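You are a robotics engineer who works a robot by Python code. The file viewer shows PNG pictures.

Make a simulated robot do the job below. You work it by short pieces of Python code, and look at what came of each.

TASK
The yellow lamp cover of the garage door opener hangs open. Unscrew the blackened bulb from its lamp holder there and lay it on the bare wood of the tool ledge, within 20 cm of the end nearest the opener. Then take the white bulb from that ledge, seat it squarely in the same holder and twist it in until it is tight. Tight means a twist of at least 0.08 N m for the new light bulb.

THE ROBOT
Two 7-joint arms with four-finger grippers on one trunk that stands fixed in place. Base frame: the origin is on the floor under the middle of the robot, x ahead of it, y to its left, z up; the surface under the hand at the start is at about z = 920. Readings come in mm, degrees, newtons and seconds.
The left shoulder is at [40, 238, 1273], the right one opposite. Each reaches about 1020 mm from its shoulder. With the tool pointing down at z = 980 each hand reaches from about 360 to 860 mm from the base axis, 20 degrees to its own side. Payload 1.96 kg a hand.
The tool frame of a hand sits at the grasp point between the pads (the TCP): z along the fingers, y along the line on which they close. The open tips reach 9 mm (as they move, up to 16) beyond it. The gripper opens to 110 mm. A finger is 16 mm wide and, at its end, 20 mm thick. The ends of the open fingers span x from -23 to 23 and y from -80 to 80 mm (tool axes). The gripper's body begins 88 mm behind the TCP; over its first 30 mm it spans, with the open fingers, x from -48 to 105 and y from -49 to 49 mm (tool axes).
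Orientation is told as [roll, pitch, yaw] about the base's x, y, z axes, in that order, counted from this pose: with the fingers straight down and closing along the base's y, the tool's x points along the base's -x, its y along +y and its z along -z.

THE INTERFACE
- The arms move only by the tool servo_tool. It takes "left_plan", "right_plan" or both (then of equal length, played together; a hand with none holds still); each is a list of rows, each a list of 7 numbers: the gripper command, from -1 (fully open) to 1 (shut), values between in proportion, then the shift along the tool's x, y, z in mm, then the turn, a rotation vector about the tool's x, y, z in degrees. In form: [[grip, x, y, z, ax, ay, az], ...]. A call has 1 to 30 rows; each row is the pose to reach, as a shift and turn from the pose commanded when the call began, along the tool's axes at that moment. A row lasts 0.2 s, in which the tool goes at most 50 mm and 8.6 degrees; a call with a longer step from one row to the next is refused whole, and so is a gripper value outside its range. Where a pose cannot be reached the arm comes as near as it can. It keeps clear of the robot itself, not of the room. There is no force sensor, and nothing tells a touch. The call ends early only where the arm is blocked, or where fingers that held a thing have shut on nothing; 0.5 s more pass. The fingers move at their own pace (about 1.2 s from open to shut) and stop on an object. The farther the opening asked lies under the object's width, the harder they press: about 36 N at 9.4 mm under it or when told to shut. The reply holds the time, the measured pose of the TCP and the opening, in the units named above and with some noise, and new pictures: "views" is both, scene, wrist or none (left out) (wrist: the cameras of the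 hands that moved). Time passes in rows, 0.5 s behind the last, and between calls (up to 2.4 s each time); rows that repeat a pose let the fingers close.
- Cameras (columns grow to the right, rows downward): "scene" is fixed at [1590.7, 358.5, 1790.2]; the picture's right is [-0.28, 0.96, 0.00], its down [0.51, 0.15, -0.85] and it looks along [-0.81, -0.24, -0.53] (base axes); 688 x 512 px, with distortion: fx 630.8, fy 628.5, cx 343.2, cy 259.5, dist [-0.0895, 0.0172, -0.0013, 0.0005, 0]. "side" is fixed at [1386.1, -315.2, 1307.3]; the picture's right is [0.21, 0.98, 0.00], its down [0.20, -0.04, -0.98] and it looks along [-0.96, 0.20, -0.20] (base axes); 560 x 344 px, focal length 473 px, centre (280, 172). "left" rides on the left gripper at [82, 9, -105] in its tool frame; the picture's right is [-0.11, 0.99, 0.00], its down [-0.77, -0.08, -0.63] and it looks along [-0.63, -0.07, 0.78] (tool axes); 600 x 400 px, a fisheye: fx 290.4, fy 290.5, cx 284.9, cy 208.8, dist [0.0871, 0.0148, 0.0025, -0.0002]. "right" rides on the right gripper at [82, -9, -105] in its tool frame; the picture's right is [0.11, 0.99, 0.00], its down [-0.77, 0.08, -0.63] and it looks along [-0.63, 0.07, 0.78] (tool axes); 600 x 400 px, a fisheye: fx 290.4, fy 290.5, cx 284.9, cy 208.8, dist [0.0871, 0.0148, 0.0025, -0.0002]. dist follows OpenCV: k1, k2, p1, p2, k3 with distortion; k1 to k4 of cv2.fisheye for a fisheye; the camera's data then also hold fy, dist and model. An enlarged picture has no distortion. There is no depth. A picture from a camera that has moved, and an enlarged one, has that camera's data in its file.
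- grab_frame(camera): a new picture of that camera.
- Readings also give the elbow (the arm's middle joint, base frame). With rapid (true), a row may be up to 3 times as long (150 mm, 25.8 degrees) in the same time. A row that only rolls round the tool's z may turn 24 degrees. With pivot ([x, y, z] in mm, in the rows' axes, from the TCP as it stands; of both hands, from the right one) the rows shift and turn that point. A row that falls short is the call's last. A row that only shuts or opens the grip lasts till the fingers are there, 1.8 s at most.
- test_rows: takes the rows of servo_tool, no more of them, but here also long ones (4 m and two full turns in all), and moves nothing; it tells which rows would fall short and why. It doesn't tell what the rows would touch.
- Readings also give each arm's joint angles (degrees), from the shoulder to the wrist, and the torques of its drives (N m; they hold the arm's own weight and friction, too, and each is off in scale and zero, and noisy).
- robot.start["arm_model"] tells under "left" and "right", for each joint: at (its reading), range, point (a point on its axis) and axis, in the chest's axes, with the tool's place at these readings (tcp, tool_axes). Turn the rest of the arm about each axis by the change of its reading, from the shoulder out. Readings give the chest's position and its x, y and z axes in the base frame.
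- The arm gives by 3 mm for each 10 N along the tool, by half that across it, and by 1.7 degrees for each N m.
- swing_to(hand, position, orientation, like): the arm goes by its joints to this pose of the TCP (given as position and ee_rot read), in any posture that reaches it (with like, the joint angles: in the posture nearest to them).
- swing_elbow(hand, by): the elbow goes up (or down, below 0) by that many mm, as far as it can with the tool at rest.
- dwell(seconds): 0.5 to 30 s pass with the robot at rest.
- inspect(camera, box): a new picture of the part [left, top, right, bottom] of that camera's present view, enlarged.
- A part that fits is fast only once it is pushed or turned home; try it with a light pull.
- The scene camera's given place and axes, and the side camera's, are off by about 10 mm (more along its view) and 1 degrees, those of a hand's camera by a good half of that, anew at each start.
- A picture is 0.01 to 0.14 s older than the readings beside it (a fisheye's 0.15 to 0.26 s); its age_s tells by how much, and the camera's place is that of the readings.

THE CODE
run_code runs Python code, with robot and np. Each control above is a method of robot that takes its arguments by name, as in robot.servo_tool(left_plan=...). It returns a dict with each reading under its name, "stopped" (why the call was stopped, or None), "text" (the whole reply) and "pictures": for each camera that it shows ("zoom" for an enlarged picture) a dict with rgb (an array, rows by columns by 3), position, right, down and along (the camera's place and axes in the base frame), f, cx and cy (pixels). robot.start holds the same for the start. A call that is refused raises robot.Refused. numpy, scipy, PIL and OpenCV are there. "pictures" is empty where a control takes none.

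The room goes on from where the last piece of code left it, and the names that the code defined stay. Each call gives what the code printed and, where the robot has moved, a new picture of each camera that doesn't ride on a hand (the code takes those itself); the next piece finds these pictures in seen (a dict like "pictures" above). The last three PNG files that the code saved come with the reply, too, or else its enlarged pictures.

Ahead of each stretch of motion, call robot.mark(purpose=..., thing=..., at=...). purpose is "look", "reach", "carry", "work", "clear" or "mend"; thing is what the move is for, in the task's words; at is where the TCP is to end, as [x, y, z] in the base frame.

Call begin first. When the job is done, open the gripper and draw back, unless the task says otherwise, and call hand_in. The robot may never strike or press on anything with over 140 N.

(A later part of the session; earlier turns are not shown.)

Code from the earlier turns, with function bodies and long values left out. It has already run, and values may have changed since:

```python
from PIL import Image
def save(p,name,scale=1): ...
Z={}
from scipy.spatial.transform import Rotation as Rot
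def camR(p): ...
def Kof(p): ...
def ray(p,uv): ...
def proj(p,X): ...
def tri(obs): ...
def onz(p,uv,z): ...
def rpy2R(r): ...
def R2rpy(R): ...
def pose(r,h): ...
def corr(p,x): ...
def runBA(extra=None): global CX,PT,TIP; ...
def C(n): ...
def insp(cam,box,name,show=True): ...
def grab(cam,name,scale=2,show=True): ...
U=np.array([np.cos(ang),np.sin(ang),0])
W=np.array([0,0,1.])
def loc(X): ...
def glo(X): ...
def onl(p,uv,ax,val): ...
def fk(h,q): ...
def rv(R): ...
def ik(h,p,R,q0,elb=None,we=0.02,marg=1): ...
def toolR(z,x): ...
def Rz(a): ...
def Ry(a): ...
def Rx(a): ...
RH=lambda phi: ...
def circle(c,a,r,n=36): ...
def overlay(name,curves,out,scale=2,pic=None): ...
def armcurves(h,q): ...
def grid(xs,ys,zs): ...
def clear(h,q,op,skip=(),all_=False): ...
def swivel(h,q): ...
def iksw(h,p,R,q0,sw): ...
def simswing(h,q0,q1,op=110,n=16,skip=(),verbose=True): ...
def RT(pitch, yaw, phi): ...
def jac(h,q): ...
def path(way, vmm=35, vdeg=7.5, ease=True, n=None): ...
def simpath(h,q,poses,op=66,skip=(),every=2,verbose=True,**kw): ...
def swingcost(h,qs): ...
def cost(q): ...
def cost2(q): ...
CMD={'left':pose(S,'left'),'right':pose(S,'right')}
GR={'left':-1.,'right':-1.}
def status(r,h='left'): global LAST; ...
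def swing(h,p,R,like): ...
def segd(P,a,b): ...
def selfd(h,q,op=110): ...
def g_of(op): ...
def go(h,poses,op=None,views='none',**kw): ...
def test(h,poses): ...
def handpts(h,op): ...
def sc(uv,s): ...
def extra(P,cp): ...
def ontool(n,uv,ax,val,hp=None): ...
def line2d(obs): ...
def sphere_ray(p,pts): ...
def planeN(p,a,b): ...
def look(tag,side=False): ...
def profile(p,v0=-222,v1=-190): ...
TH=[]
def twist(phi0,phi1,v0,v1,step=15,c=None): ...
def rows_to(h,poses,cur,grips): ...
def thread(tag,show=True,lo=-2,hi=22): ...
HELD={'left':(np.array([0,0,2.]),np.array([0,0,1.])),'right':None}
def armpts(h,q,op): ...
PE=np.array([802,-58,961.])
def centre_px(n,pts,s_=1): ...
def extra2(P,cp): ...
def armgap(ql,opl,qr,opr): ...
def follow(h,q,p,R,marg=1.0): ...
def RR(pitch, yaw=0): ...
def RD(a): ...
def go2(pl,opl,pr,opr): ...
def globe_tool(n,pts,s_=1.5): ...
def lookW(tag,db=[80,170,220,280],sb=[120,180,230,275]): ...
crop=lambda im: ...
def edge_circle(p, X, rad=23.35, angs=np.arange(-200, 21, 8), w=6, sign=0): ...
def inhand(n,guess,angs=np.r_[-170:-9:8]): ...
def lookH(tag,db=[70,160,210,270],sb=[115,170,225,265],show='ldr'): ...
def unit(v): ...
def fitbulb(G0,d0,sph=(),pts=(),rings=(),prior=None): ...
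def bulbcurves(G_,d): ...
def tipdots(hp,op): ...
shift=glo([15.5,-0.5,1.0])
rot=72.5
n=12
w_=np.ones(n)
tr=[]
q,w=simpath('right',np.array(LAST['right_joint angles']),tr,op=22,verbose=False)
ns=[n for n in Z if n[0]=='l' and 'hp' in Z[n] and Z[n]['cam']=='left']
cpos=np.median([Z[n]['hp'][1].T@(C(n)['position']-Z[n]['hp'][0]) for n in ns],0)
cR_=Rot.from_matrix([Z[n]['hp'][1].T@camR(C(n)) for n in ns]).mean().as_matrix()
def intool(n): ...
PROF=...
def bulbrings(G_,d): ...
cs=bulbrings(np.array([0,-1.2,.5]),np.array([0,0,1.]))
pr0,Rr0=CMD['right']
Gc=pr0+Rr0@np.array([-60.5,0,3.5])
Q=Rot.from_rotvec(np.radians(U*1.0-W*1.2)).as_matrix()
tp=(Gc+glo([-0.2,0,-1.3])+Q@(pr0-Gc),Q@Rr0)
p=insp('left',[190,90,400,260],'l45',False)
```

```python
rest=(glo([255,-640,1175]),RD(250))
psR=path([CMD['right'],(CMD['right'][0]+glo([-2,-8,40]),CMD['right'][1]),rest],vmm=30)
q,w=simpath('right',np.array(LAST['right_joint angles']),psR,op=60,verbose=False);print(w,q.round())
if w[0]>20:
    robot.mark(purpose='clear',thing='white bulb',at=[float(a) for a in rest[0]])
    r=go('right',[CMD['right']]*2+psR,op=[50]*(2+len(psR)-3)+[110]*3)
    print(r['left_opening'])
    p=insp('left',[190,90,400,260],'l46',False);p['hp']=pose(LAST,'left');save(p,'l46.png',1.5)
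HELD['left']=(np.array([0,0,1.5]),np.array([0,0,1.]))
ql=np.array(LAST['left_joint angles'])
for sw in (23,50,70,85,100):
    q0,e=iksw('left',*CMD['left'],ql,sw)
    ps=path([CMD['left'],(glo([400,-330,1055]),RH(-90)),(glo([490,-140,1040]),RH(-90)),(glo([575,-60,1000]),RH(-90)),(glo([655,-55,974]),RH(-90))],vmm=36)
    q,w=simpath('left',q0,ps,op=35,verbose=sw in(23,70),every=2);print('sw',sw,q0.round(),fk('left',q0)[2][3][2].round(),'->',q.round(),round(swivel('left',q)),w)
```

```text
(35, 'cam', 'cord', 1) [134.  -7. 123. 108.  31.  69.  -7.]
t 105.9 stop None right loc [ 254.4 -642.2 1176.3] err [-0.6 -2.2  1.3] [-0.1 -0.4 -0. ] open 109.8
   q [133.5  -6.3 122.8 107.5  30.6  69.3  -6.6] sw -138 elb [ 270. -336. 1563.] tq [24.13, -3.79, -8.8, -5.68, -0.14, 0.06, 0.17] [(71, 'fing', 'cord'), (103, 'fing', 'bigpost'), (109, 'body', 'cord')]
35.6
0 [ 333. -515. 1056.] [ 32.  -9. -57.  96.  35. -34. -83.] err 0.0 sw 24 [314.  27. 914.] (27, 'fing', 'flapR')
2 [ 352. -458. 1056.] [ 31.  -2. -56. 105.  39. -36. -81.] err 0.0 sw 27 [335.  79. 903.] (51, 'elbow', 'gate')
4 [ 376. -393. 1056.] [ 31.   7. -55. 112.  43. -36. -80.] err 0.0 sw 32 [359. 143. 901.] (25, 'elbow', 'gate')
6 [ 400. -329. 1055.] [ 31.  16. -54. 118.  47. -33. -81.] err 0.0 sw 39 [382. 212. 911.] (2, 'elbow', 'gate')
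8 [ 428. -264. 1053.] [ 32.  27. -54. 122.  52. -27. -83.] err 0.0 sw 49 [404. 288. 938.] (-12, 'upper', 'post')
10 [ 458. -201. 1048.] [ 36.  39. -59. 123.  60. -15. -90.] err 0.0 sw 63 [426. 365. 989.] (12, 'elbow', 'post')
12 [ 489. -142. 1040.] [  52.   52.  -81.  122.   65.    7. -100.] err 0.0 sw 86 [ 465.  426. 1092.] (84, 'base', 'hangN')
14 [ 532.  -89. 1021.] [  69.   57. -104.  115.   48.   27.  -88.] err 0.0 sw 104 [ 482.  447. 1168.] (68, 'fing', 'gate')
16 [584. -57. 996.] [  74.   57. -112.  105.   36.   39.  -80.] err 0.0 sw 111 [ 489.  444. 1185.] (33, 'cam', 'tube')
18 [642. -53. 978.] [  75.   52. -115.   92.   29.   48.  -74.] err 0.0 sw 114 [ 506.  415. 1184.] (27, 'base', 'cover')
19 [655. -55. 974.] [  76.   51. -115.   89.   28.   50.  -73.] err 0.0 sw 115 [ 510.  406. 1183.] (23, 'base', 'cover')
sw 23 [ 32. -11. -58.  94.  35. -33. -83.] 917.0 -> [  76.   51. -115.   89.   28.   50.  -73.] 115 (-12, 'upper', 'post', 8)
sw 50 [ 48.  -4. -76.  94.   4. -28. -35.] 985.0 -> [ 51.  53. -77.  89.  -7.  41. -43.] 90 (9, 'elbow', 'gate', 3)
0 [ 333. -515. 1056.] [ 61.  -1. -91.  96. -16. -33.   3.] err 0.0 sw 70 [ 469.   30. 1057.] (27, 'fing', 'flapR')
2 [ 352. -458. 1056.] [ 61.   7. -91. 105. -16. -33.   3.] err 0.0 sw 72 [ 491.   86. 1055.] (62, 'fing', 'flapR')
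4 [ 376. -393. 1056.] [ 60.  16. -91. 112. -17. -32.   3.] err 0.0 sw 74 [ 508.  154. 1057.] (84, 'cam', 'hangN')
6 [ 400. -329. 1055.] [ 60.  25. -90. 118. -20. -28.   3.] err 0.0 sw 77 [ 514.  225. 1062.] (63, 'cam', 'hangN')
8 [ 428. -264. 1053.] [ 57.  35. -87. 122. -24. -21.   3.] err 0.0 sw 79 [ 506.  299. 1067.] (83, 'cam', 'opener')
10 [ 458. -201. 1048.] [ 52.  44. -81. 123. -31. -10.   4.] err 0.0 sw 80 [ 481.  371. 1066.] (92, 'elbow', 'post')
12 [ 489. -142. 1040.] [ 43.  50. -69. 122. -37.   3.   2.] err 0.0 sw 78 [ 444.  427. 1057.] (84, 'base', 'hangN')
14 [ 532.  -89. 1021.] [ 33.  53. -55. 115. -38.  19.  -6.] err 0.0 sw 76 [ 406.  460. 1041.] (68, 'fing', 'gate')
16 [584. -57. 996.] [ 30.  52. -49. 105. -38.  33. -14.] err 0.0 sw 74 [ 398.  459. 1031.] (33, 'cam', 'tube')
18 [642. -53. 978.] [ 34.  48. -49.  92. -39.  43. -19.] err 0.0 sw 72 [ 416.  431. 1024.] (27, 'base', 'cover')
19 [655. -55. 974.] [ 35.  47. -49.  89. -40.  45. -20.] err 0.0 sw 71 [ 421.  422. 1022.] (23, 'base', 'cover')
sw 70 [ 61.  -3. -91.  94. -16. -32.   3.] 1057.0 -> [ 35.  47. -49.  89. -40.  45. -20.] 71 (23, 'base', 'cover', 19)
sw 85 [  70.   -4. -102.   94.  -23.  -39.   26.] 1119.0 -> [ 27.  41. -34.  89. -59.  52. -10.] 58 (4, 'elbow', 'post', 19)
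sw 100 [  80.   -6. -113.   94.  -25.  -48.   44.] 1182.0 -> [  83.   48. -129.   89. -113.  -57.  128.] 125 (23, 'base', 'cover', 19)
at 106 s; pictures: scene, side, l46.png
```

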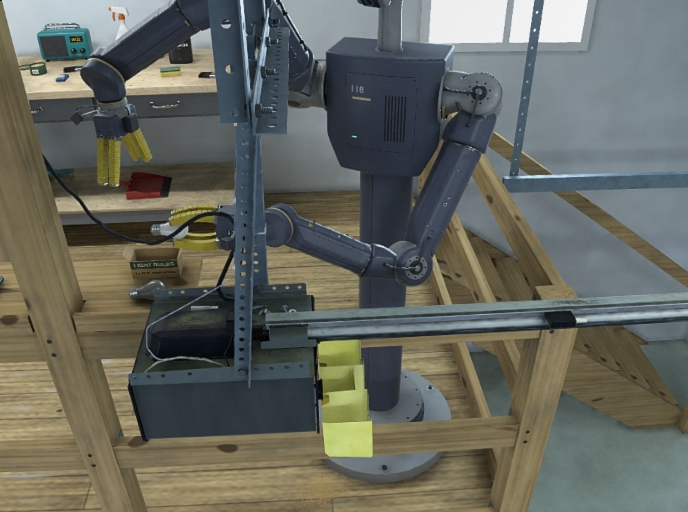

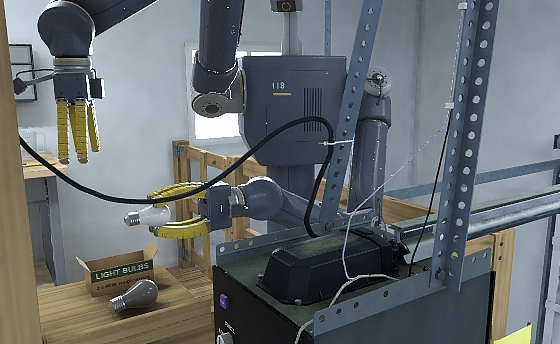

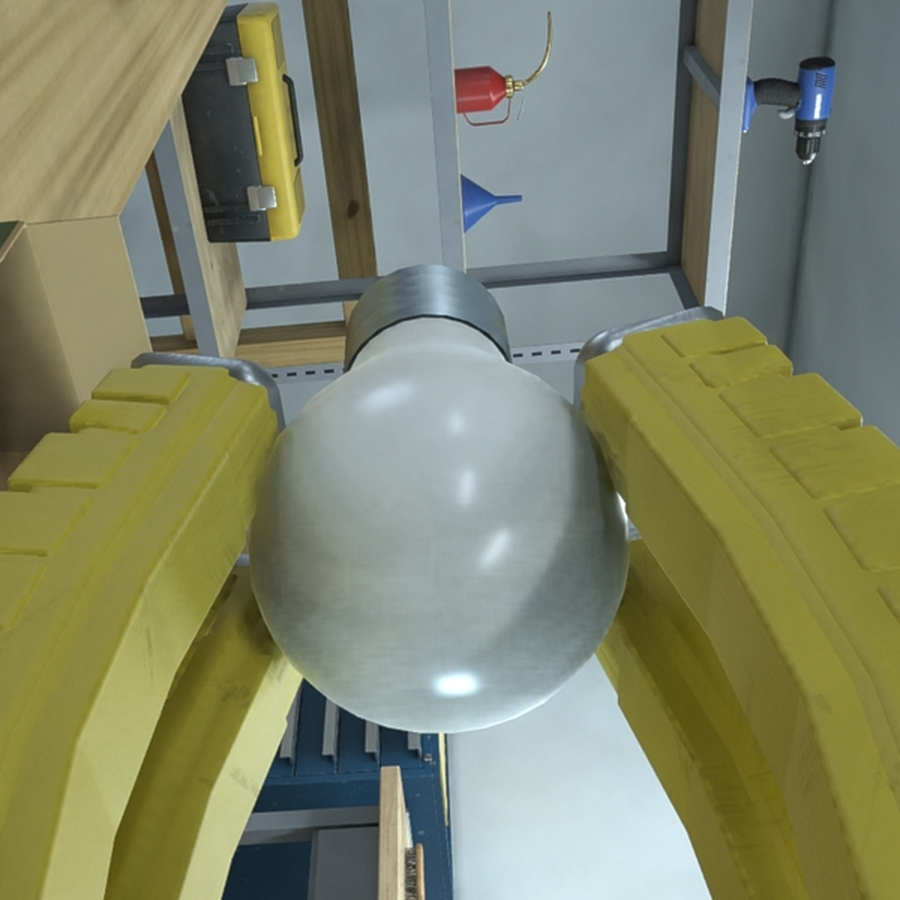

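```python
robot.mark(purpose='carry',thing='white bulb',at=[float(a) for a in glo([805.5,-153,992.5])])
r=robot.swing_elbow(hand='left',by=138);status(r)
ql=np.array(LAST['left_joint angles'])
ps=path([CMD['left'],(glo([400,-330,1055]),RH(-90)),(glo([490,-140,1040]),RH(-90)),(glo([575,-60,1003]),RH(-90))],vmm=36)
q,w=simpath('left',ql,ps,op=35,verbose=False);print(q.round(),round(swivel('left',q)),w)
t_=test('left',ps)
if w[0]>15 and q[5]>15 and 68<swivel('left',q)<95 and 'every row' in t_['text']:
    r=go('left',ps)
    ql=np.array(LAST['left_joint angles'])
    for ph in(-90,-150):
        ps=path([CMD['left'],(glo([655,-55,974]),RH(-90+(ph+90)*.33)),(glo([730,-56,965]),RH(-90+(ph+90)*.67)),(glo(PE),RH(ph))],vmm=28)
        q,w=simpath('left',ql,ps,op=35,verbose=True);print(w)
```

```text
t 108.0 stop None left loc [ 330.1 -526.7 1055.5] err [ 1.1 -0.2 -0.5] [-0.3 -0.1  0.1] open 35.6
   q [ 60.7  -2.5 -91.   94.1 -17.  -31.7   3.2] sw 70 elb [ 462.   18. 1056.] tq [25.57, -6.84, 12.05, 6.81, -0.75, 0.23, -0.26] [(21, 'fing', 'flapR'), (42, 'fing', 'box'), (46, 'globe', 'flapR')]
[ 30.  53. -50. 107. -38.  31. -12.] 75 (26, 'fing', 'flapR', 0)
every row is in reach
t 112.0 stop None left loc [ 576.8  -58.9 1002.7] err [ 1.8  1.1 -0.3] [-0.2 -0.2 -0. ] open 35.6
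   q [ 30.6  52.7 -50.1 106.3 -36.4  31.5 -14.1] sw 75 elb [ 396.  463. 1040.] tq [19.21, 13.39, 10.56, 7.33, 0.56, 0.44, -0.03] [(36, 'cam', 'tube'), (51, 'cam', 'railtop'), (55, 'base', 'cover')]
0 [583. -59. 999.] [ 31.  52. -50. 105. -37.  32. -14.] err 0.0 sw 75 [ 401.  459. 1034.] (32, 'cam', 'tube')
2 [624. -56. 982.] [ 33.  50. -50.  96. -37.  40. -18.] err 0.0 sw 73 [ 412.  440. 1027.] (29, 'base', 'cover')
4 [673. -55. 971.] [ 37.  46. -50.  85. -39.  48. -22.] err 0.0 sw 71 [ 430.  412. 1025.] (21, 'base', 'cover')
6 [724. -56. 965.] [ 42.  42. -51.  73. -41.  57. -25.] err 0.0 sw 69 [ 454.  377. 1029.] (17, 'base', 'cover')
8 [774. -57. 962.] [ 48.  37. -53.  58. -43.  67. -30.] err 0.0 sw 68 [ 480.  334. 1040.] (13, 'base', 'cover')
10 [802. -58. 961.] [ 52.  34. -54.  47. -45.  74. -34.] err 0.0 sw 67 [ 496.  302. 1051.] (12, 'base', 'cover')
(12, 'base', 'cover', 9)
0 [583. -59. 999.] [ 31.  53. -51. 105. -36.  32. -13.] err 0.0 sw 75 [ 402.  460. 1036.] (34, 'cam', 'tube')
2 [625. -56. 982.] [ 35.  50. -53.  96. -34.  39.  -8.] err 0.0 sw 75 [ 417.  442. 1035.] (29, 'base', 'cover')
4 [674. -55. 971.] [ 40.  48. -56.  85. -32.  46.  -1.] err 0.0 sw 76 [ 440.  416. 1041.] (21, 'base', 'cover')
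6 [725. -56. 965.] [ 46.  44. -60.  72. -31.  55.   8.] err 0.0 sw 77 [ 466.  383. 1051.] (16, 'base', 'cover')
8 [775. -57. 962.] [ 53.  39. -65.  58. -31.  65.  17.] err 0.0 sw 78 [ 492.  341. 1064.] (13, 'base', 'cover')
10 [802. -58. 961.] [ 56.  36. -67.  47. -31.  72.  21.] err 0.0 sw 79 [ 507.  309. 1072.] (10, 'fore', 'tube')
(10, 'fore', 'tube', 10)
at 112 s; pictures: scene, side
```

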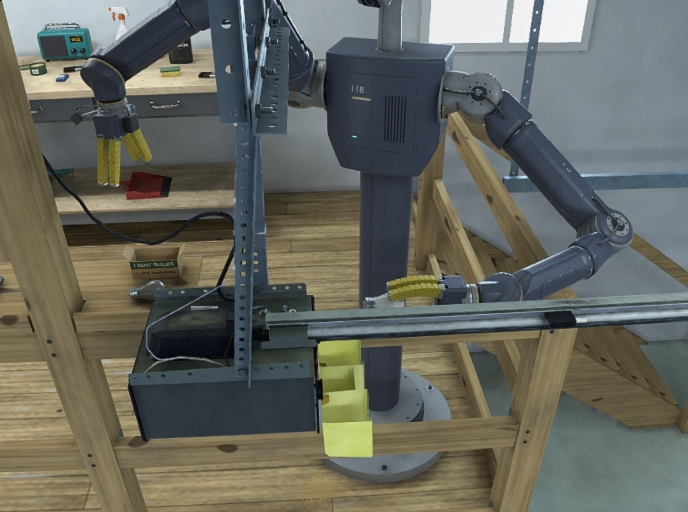

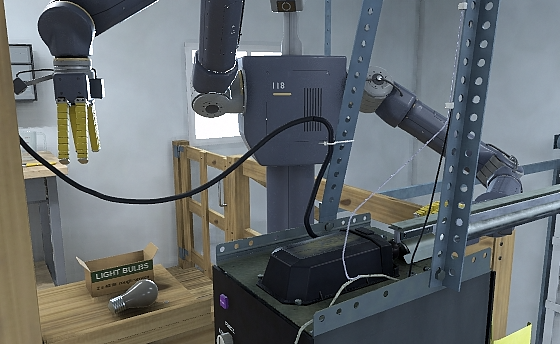

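```python
ph=-135
ps=path([CMD['left'],(glo([655,-55,974]),RH(-90+(ph+90)*.33)),(glo([730,-56,965]),RH(-90+(ph+90)*.67)),(glo(PE),RH(ph))],vmm=28)
q,w=simpath('left',ql,ps,op=35,verbose=False);print(w)
assert w[0]>=10
r=go('left',ps)
ez=fk('left',np.array(LAST['left_joint angles']))[2][3][2]
r=robot.swing_elbow(hand='left',by=float(round(984-ez)));status(r)
ql=np.array(LAST['left_joint angles'])
ps=path([CMD['left'],(glo([803.5,-72,978]),RH(-175)),(glo([805,-105,990.5]),RH(-230)),(glo([805.4,-145,992.6]),RH(-272))],vmm=12,vdeg=14)
q,w=simpath('left',ql,ps,op=35,every=2,skip=('cover',));print(w)
print([clear('left',follow('left',ql,*p_)[0],35) for p_ in ps[:8]])
```

```text
(12, 'base', 'cover', 9)
t 114.6 stop None left loc [803.5 -61.8 959.5] err [ 1.5 -3.8 -1.5] [ 0.  -0.1 -0. ] open 35.6
   q [ 55.   34.3 -63.2  45.9 -35.8  72.9   6.7] sw 75 elb [ 505.  302. 1067.] tq [31.78, 8.85, 10.1, 5.71, 1.21, 1.03, 0.1] [(8, 'base', 'cover'), (15, 'fore', 'tube'), (39, 'fore', 'railtop')]
t 116.8 stop None left loc [803.6 -61.6 959.2] err [ 1.6 -3.6 -1.8] [-0.2  0.1  0.1] open 35.6
   q [  43.3   18.4   -3.3   46.  -102.9   94.8   16.7] sw 17 elb [466. 225. 988.] tq [30.53, 7.77, 2.9, 10.62, 1.47, 0.96, 0.12] [(8, 'base', 'cover'), (26, 'elbow', 'gate'), (30, 'fore0', 'gate')]
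0 [802. -59. 963.] [  43.   19.   -3.   48. -103.   95.   22.] err 0.0 sw 17 [463. 225. 986.] (24, 'elbow', 'gate')
2 [803. -66. 973.] [  43.   18.   -2.   49. -105.   95.   46.] err 0.0 sw 16 [463. 219. 987.] (25, 'elbow', 'gate')
4 [804. -78. 982.] [  44.   16.   -1.   50. -107.   94.   73.] err 0.0 sw 13 [464. 210. 988.] (26, 'fore', 'tube')
6 [805. -93. 988.] [  44.   15.    1.   50. -109.   94.   99.] err 0.0 sw 11 [465. 197. 989.] (21, 'fore', 'tube')
8 [ 805. -111.  991.] [  45.   13.    2.   49. -112.   94.  124.] err 0.0 sw 8 [466. 181. 991.] (18, 'fore', 'tube')
10 [ 805. -132.  992.] [  46.   11.    3.   48. -114.   94.  147.] err 0.0 sw 5 [467. 163. 994.] (17, 'fore', 'tube')
12 [ 805. -145.  993.] [  47.    9.    4.   47. -116.   93.  159.] err 0.0 sw 4 [467. 152. 997.] (13, 'base', 'opener')
(13, 'base', 'opener', 12)
[(13, 'base', 'cover'), (14, 'base', 'cover'), (17, 'base', 'cover'), (19, 'base', 'cover'), (23, 'base', 'cover'), (23, 'fore', 'tube'), (21, 'fore', 'tube'), (13, 'fing', 'cover')]
at 117 s; pictures: scene, side
```

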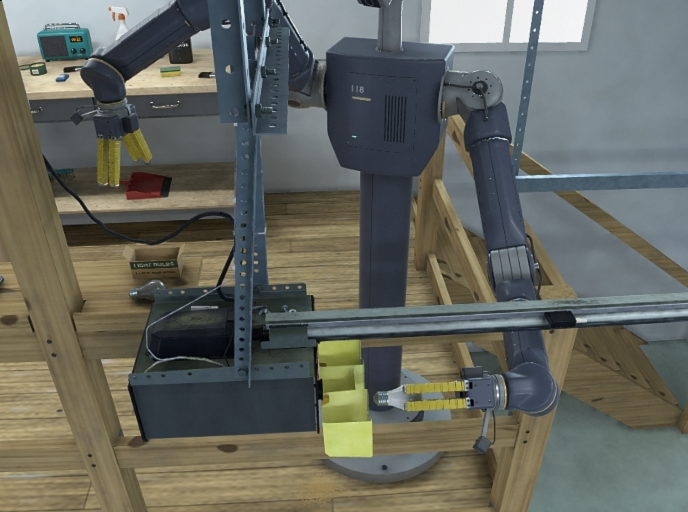

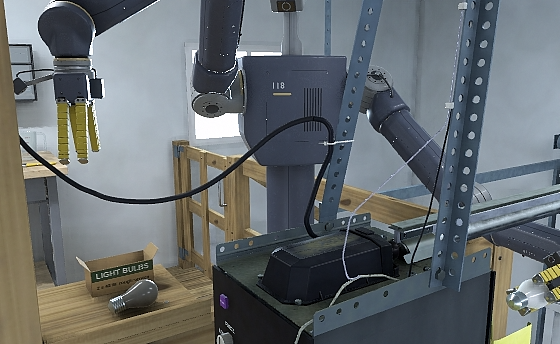

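```python
way=[CMD['left'],(glo([803.5,-70,978]),RH(-175)),(glo([805,-103,990.5]),RH(-230)),(glo([805.4,-144,992.8]),RH(-272))]
try: r=go('left',path(way,vmm=12,vdeg=14))
except robot.Refused as ex:
    print(ex);r=go('left',path(way,vmm=12,vdeg=8))
look('47',True);thread('47',False)
```

```text
row 2 steps farther than a row can; nothing moved
t 121.2 stop None left loc [ 806.5 -145.2  992.7] err [ 1.1 -1.2 -0.1] [ 0.1  0.1 -0. ] open 35.6
   q [  47.1    9.1    4.2   46.3 -115.7   93.7  158. ] sw 3 elb [ 469.  154. 1001.] tq [34.26, 3.88, 2.1, 11.73, 1.33, 0.6, 0.09] [(-4, 'fing', 'cover'), (12, 'base', 'opener'), (18, 'fore', 'tube')]
bulb out by 9.35 mm (corr 0.90)
at 121 s; pictures: scene, side, l47.png, s47.png, d47.png
```

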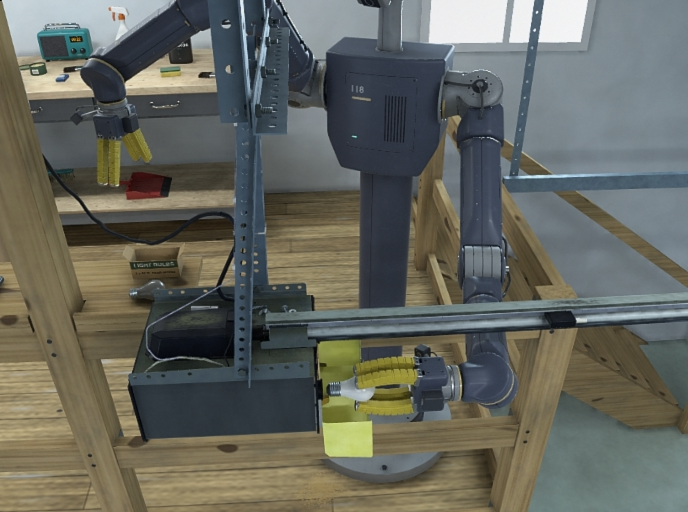

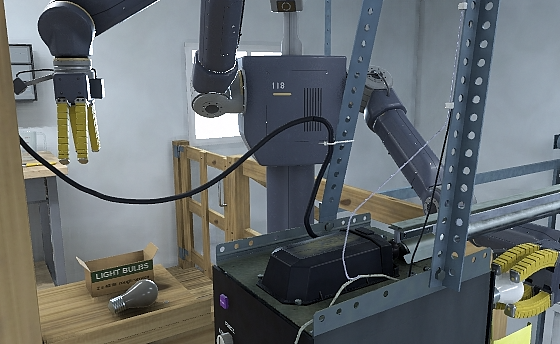

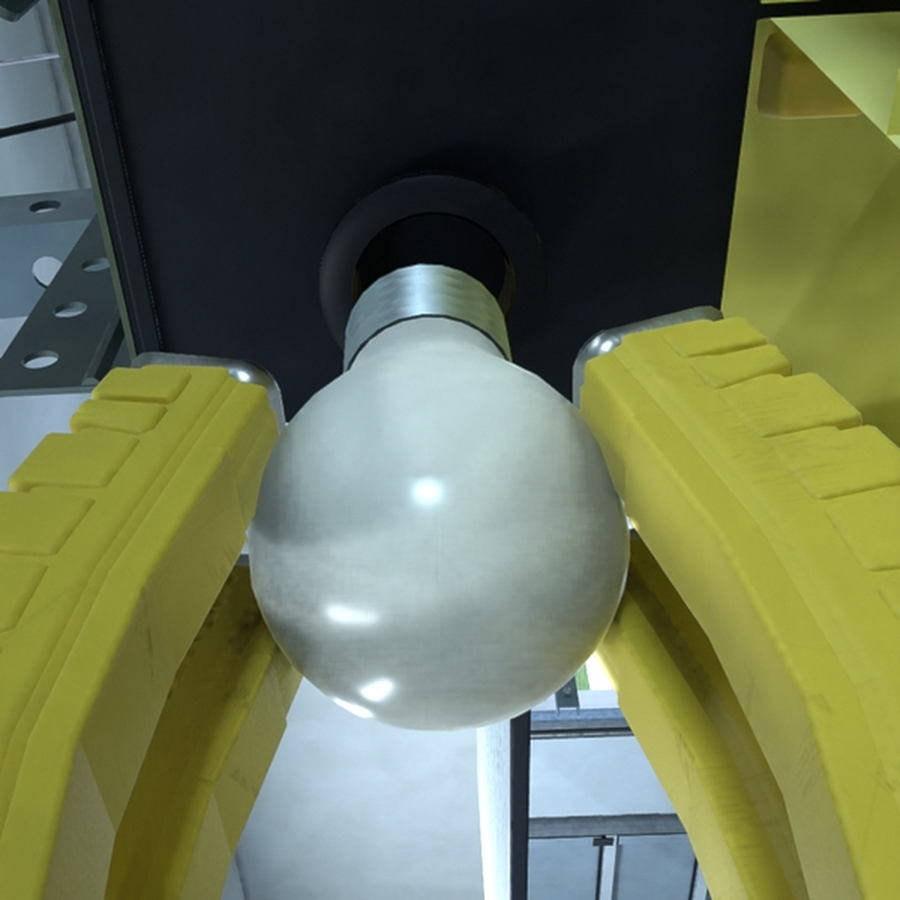

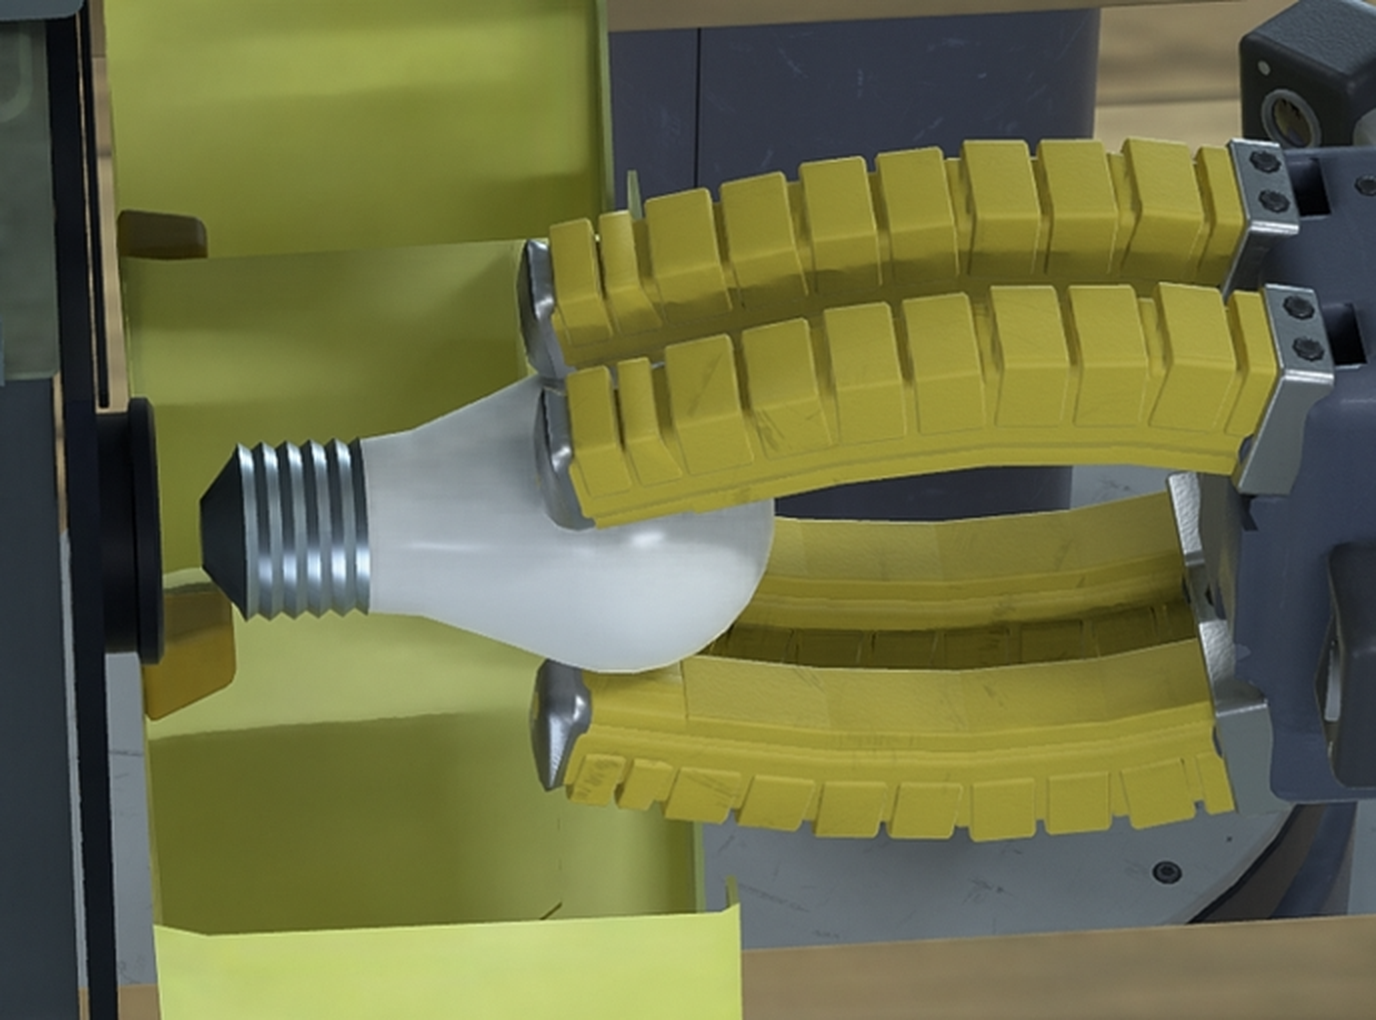

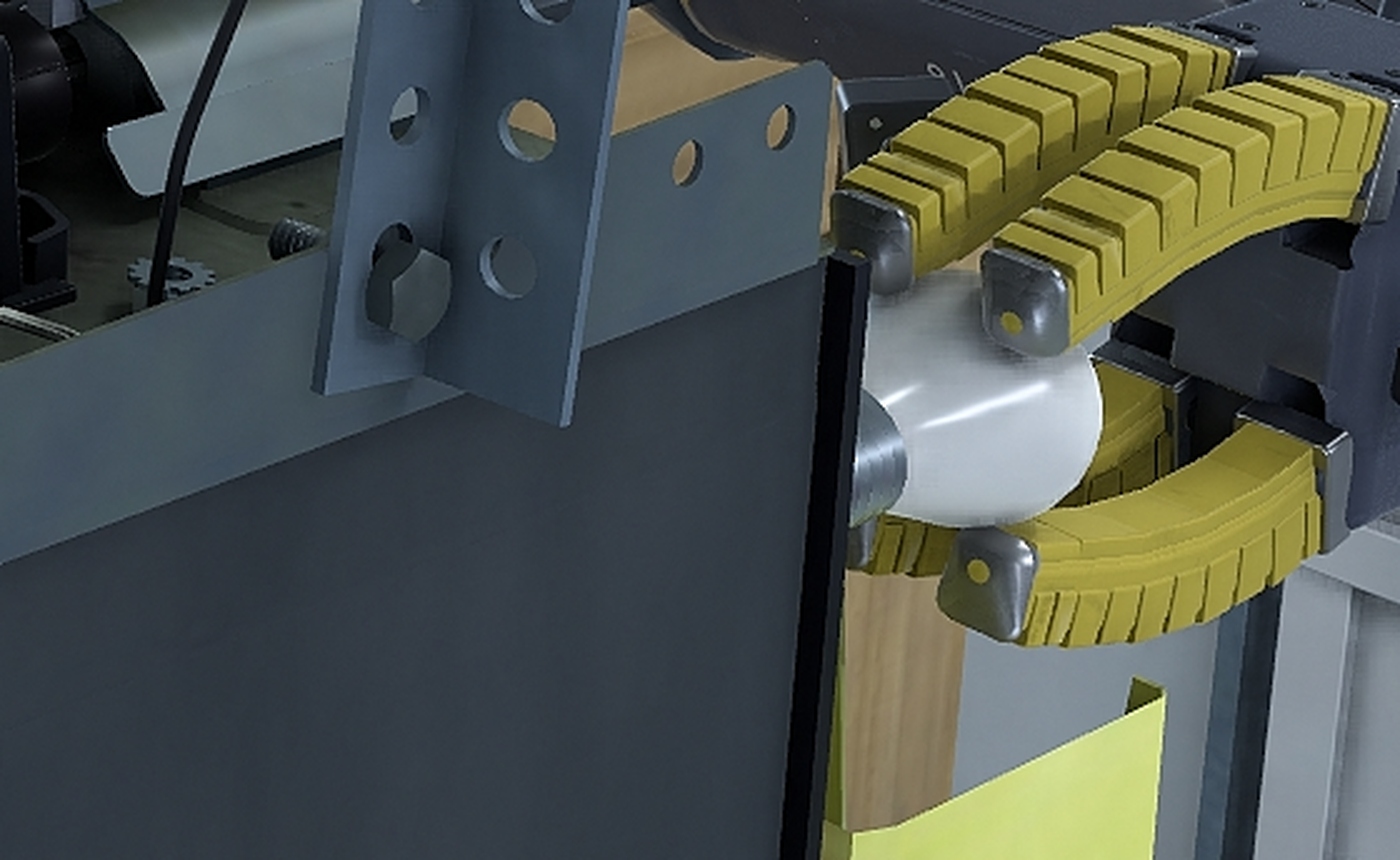

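```python
print(loc(CMD['left'][0]), GR, HELD)
look('w_pre2',side=True)
```

```text
[ 805.4 -144.   992.8] {'left': 0.4181818181818182, 'right': -1.0} {'left': (array([0. , 0. , 1.5]), array([0., 0., 1.])), 'right': None}
at 121 s; pictures: lw_pre2.png, sw_pre2.png, dw_pre2.png
```

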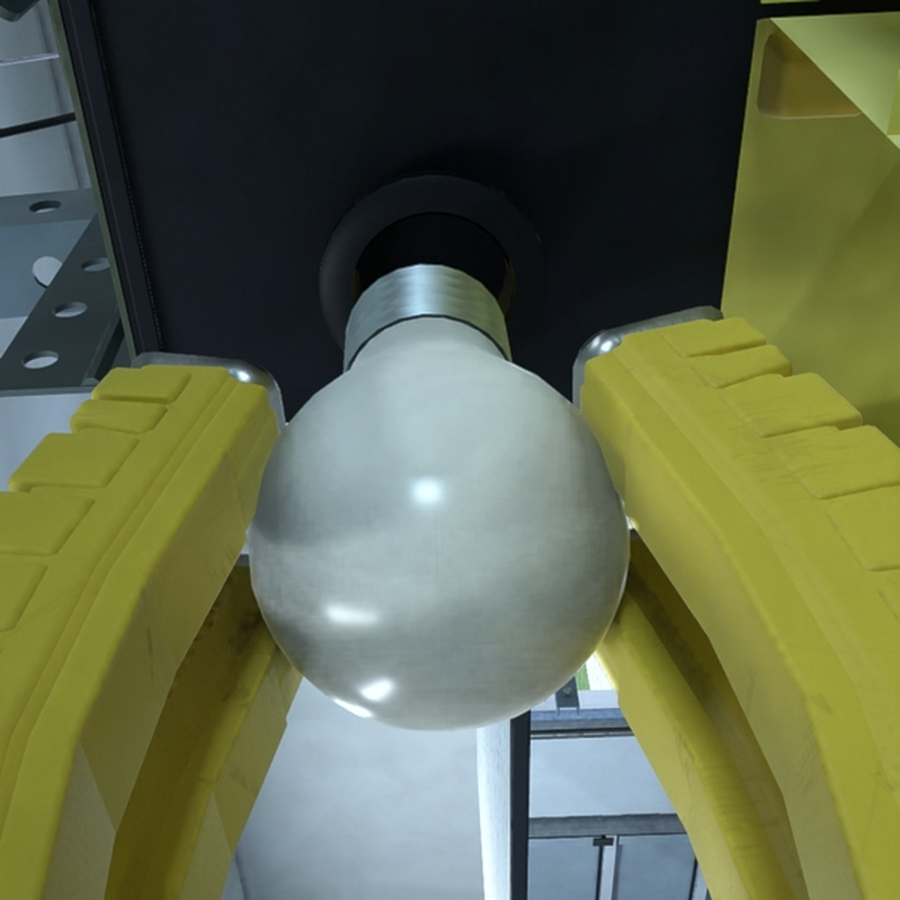

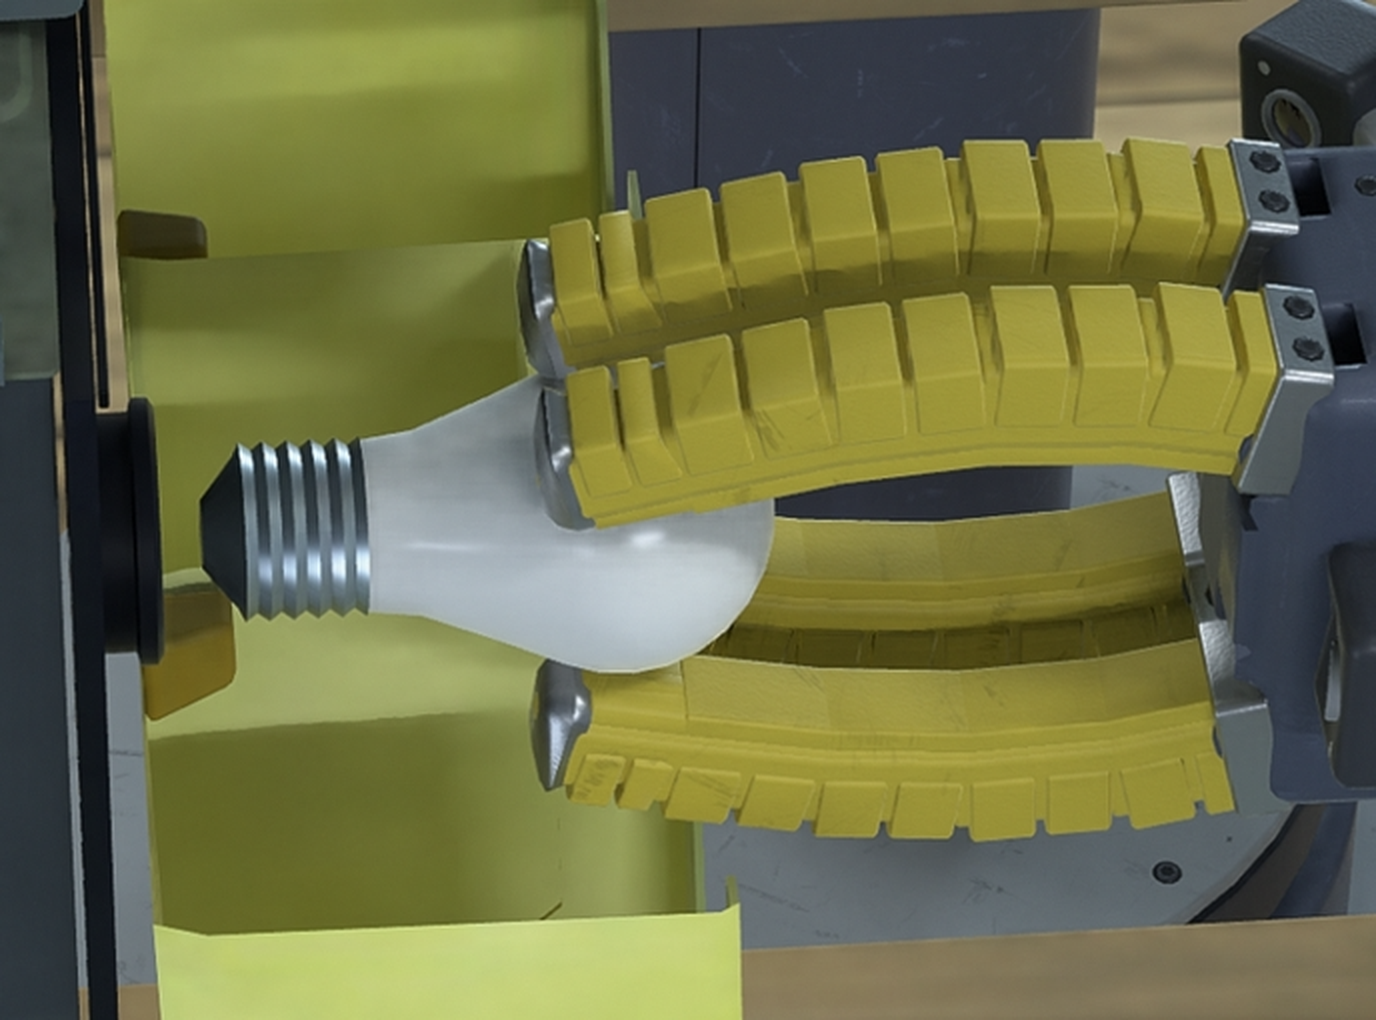

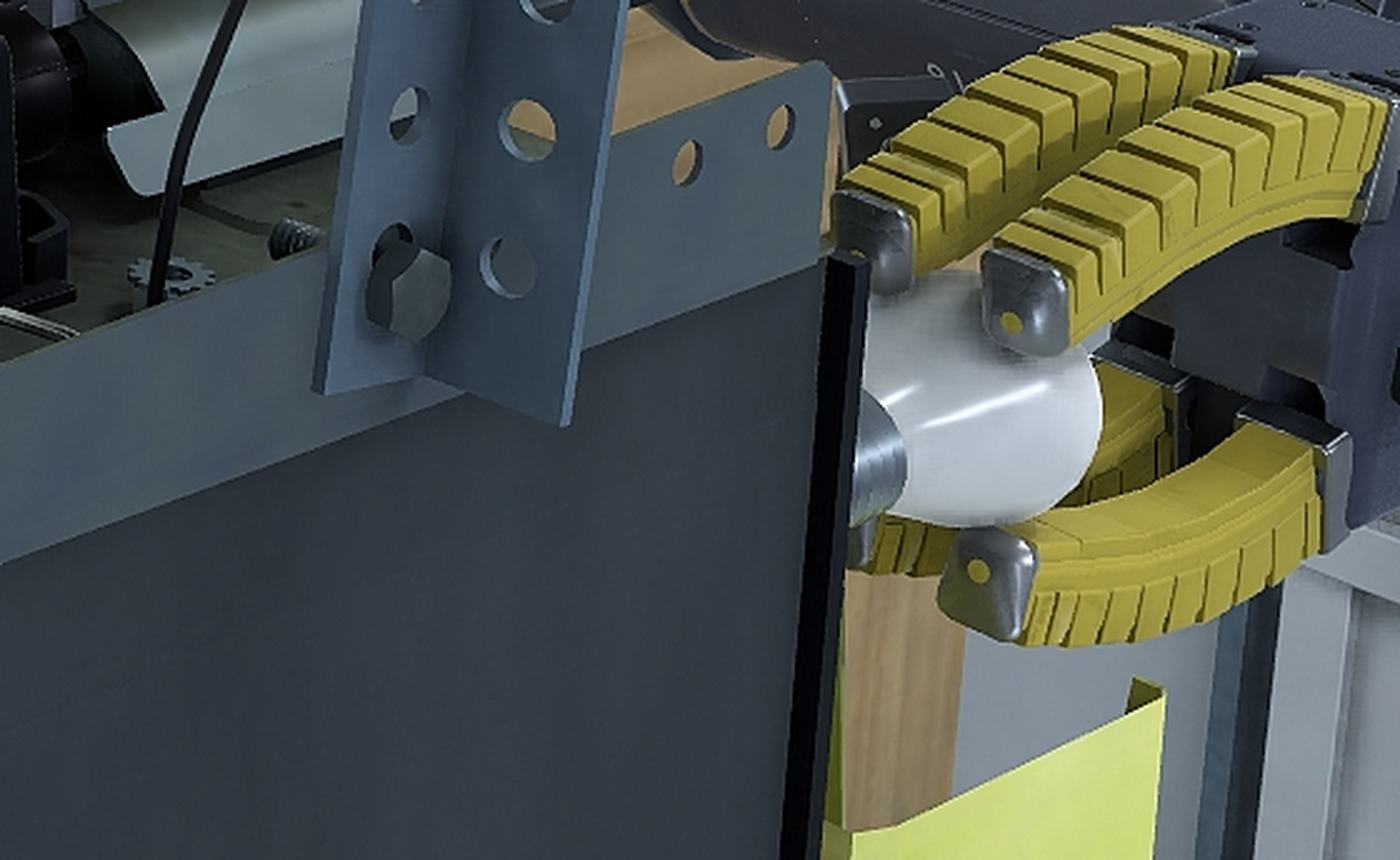

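```python
thread('w0',lo=14.5,hi=18.5)
print(len(TH))
ims=[np.asarray(a['rgb'])[120:380,110:400] for a in TH[:9]]
while len(ims)%3: ims.append(np.zeros_like(ims[0]))
Image.fromarray(np.vstack([np.hstack(ims[i:i+3]) for i in range(0,len(ims),3)]).astype(np.uint8)).resize((290*3*3//2,260*len(ims)//3*3//2),Image.LANCZOS).save('thall.png')
```

```text
bulb out by 16.50 mm (corr 0.46)
17
at 121 s; pictures: tw0.png, thall.png
```

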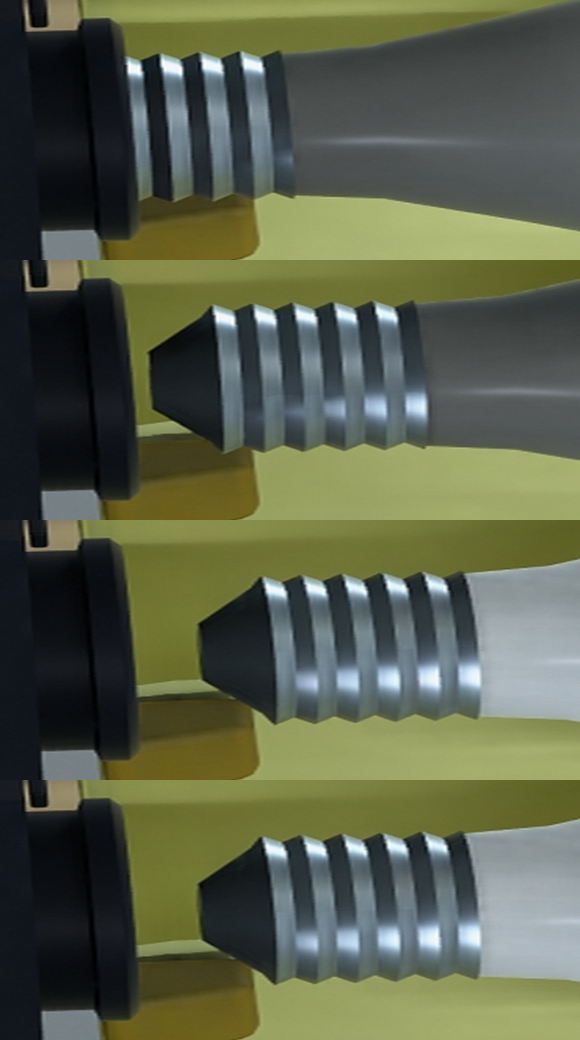

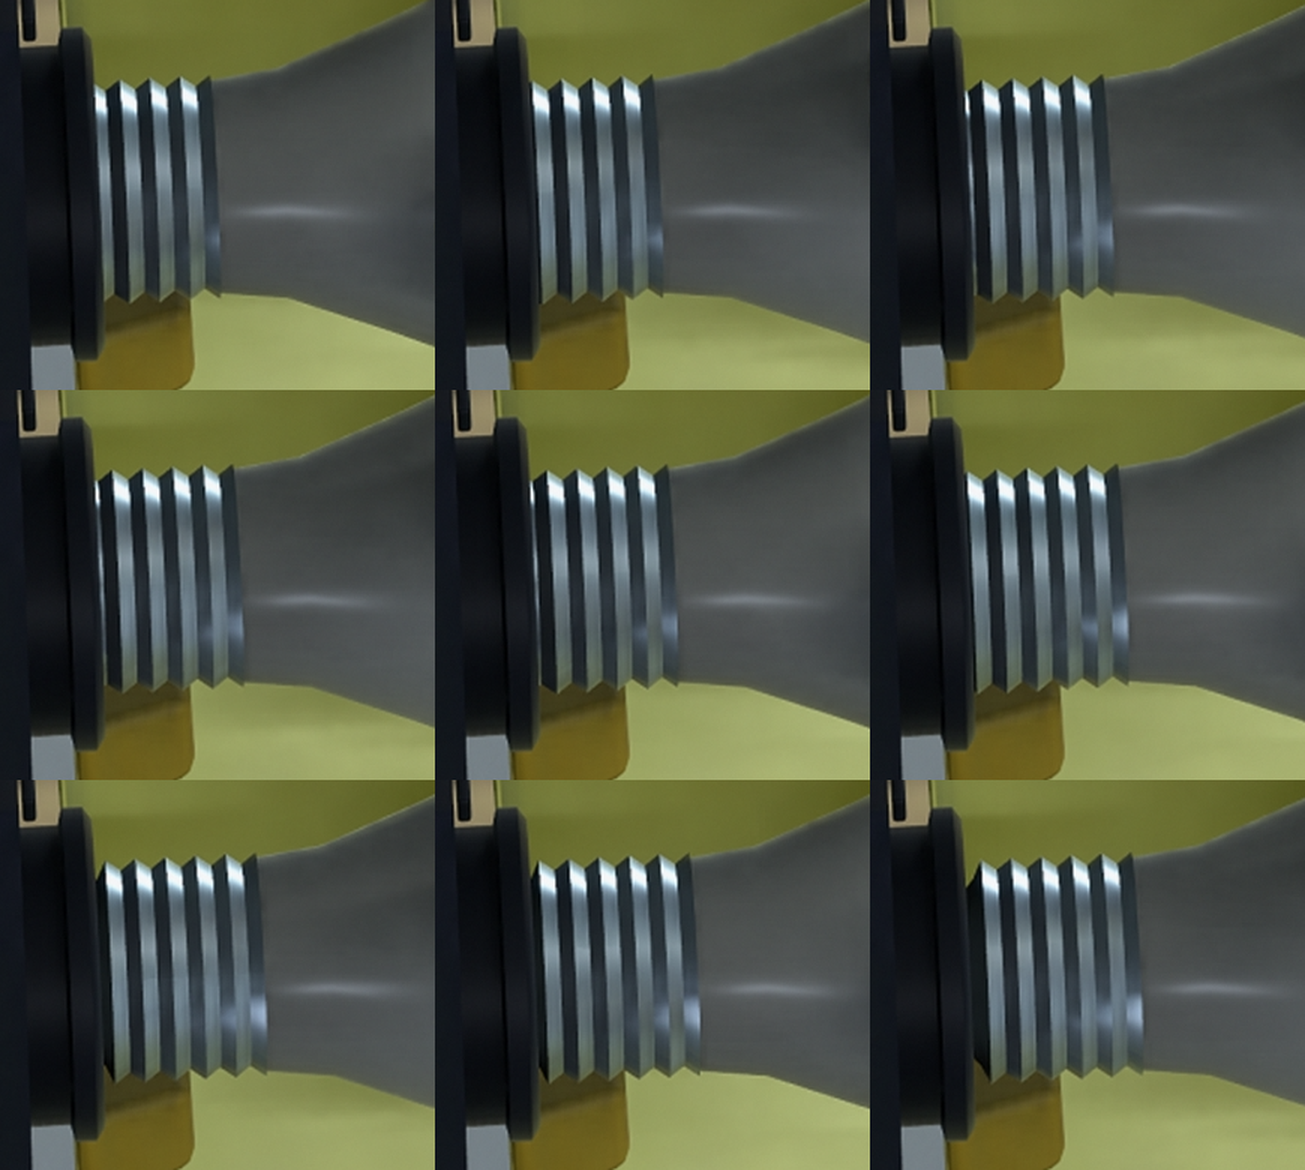

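```python
tgt=glo([804.8,-153.5,992.3])
robot.mark(purpose='carry',thing='white bulb',at=[float(x) for x in tgt])
ps=path([CMD['left'],(tgt,RH(-272))],vmm=3,n=5)
r=go('left',ps)
thread('w1',lo=6.5,hi=10.2);look('w1')
```

```text
t 122.4 stop None left loc [ 805.1 -153.   992.3] err [0.3 0.5 0. ] [ 0.1  0.3 -0. ] open 35.9
   q [  47.4    8.6    4.    45.9 -115.7   93.2  158. ] sw 3 elb [472. 150. 999.] tq [34.64, 1.81, 2.83, 11.73, 1.23, 0.04, 0.01] [(-5, 'fing', 'cover'), (5, 'base', 'opener'), (17, 'fore', 'tube')]
bulb out by 9.00 mm (corr 0.57)
at 122 s; pictures: scene, side, tw1.png, lw1.png, sw1.png
```

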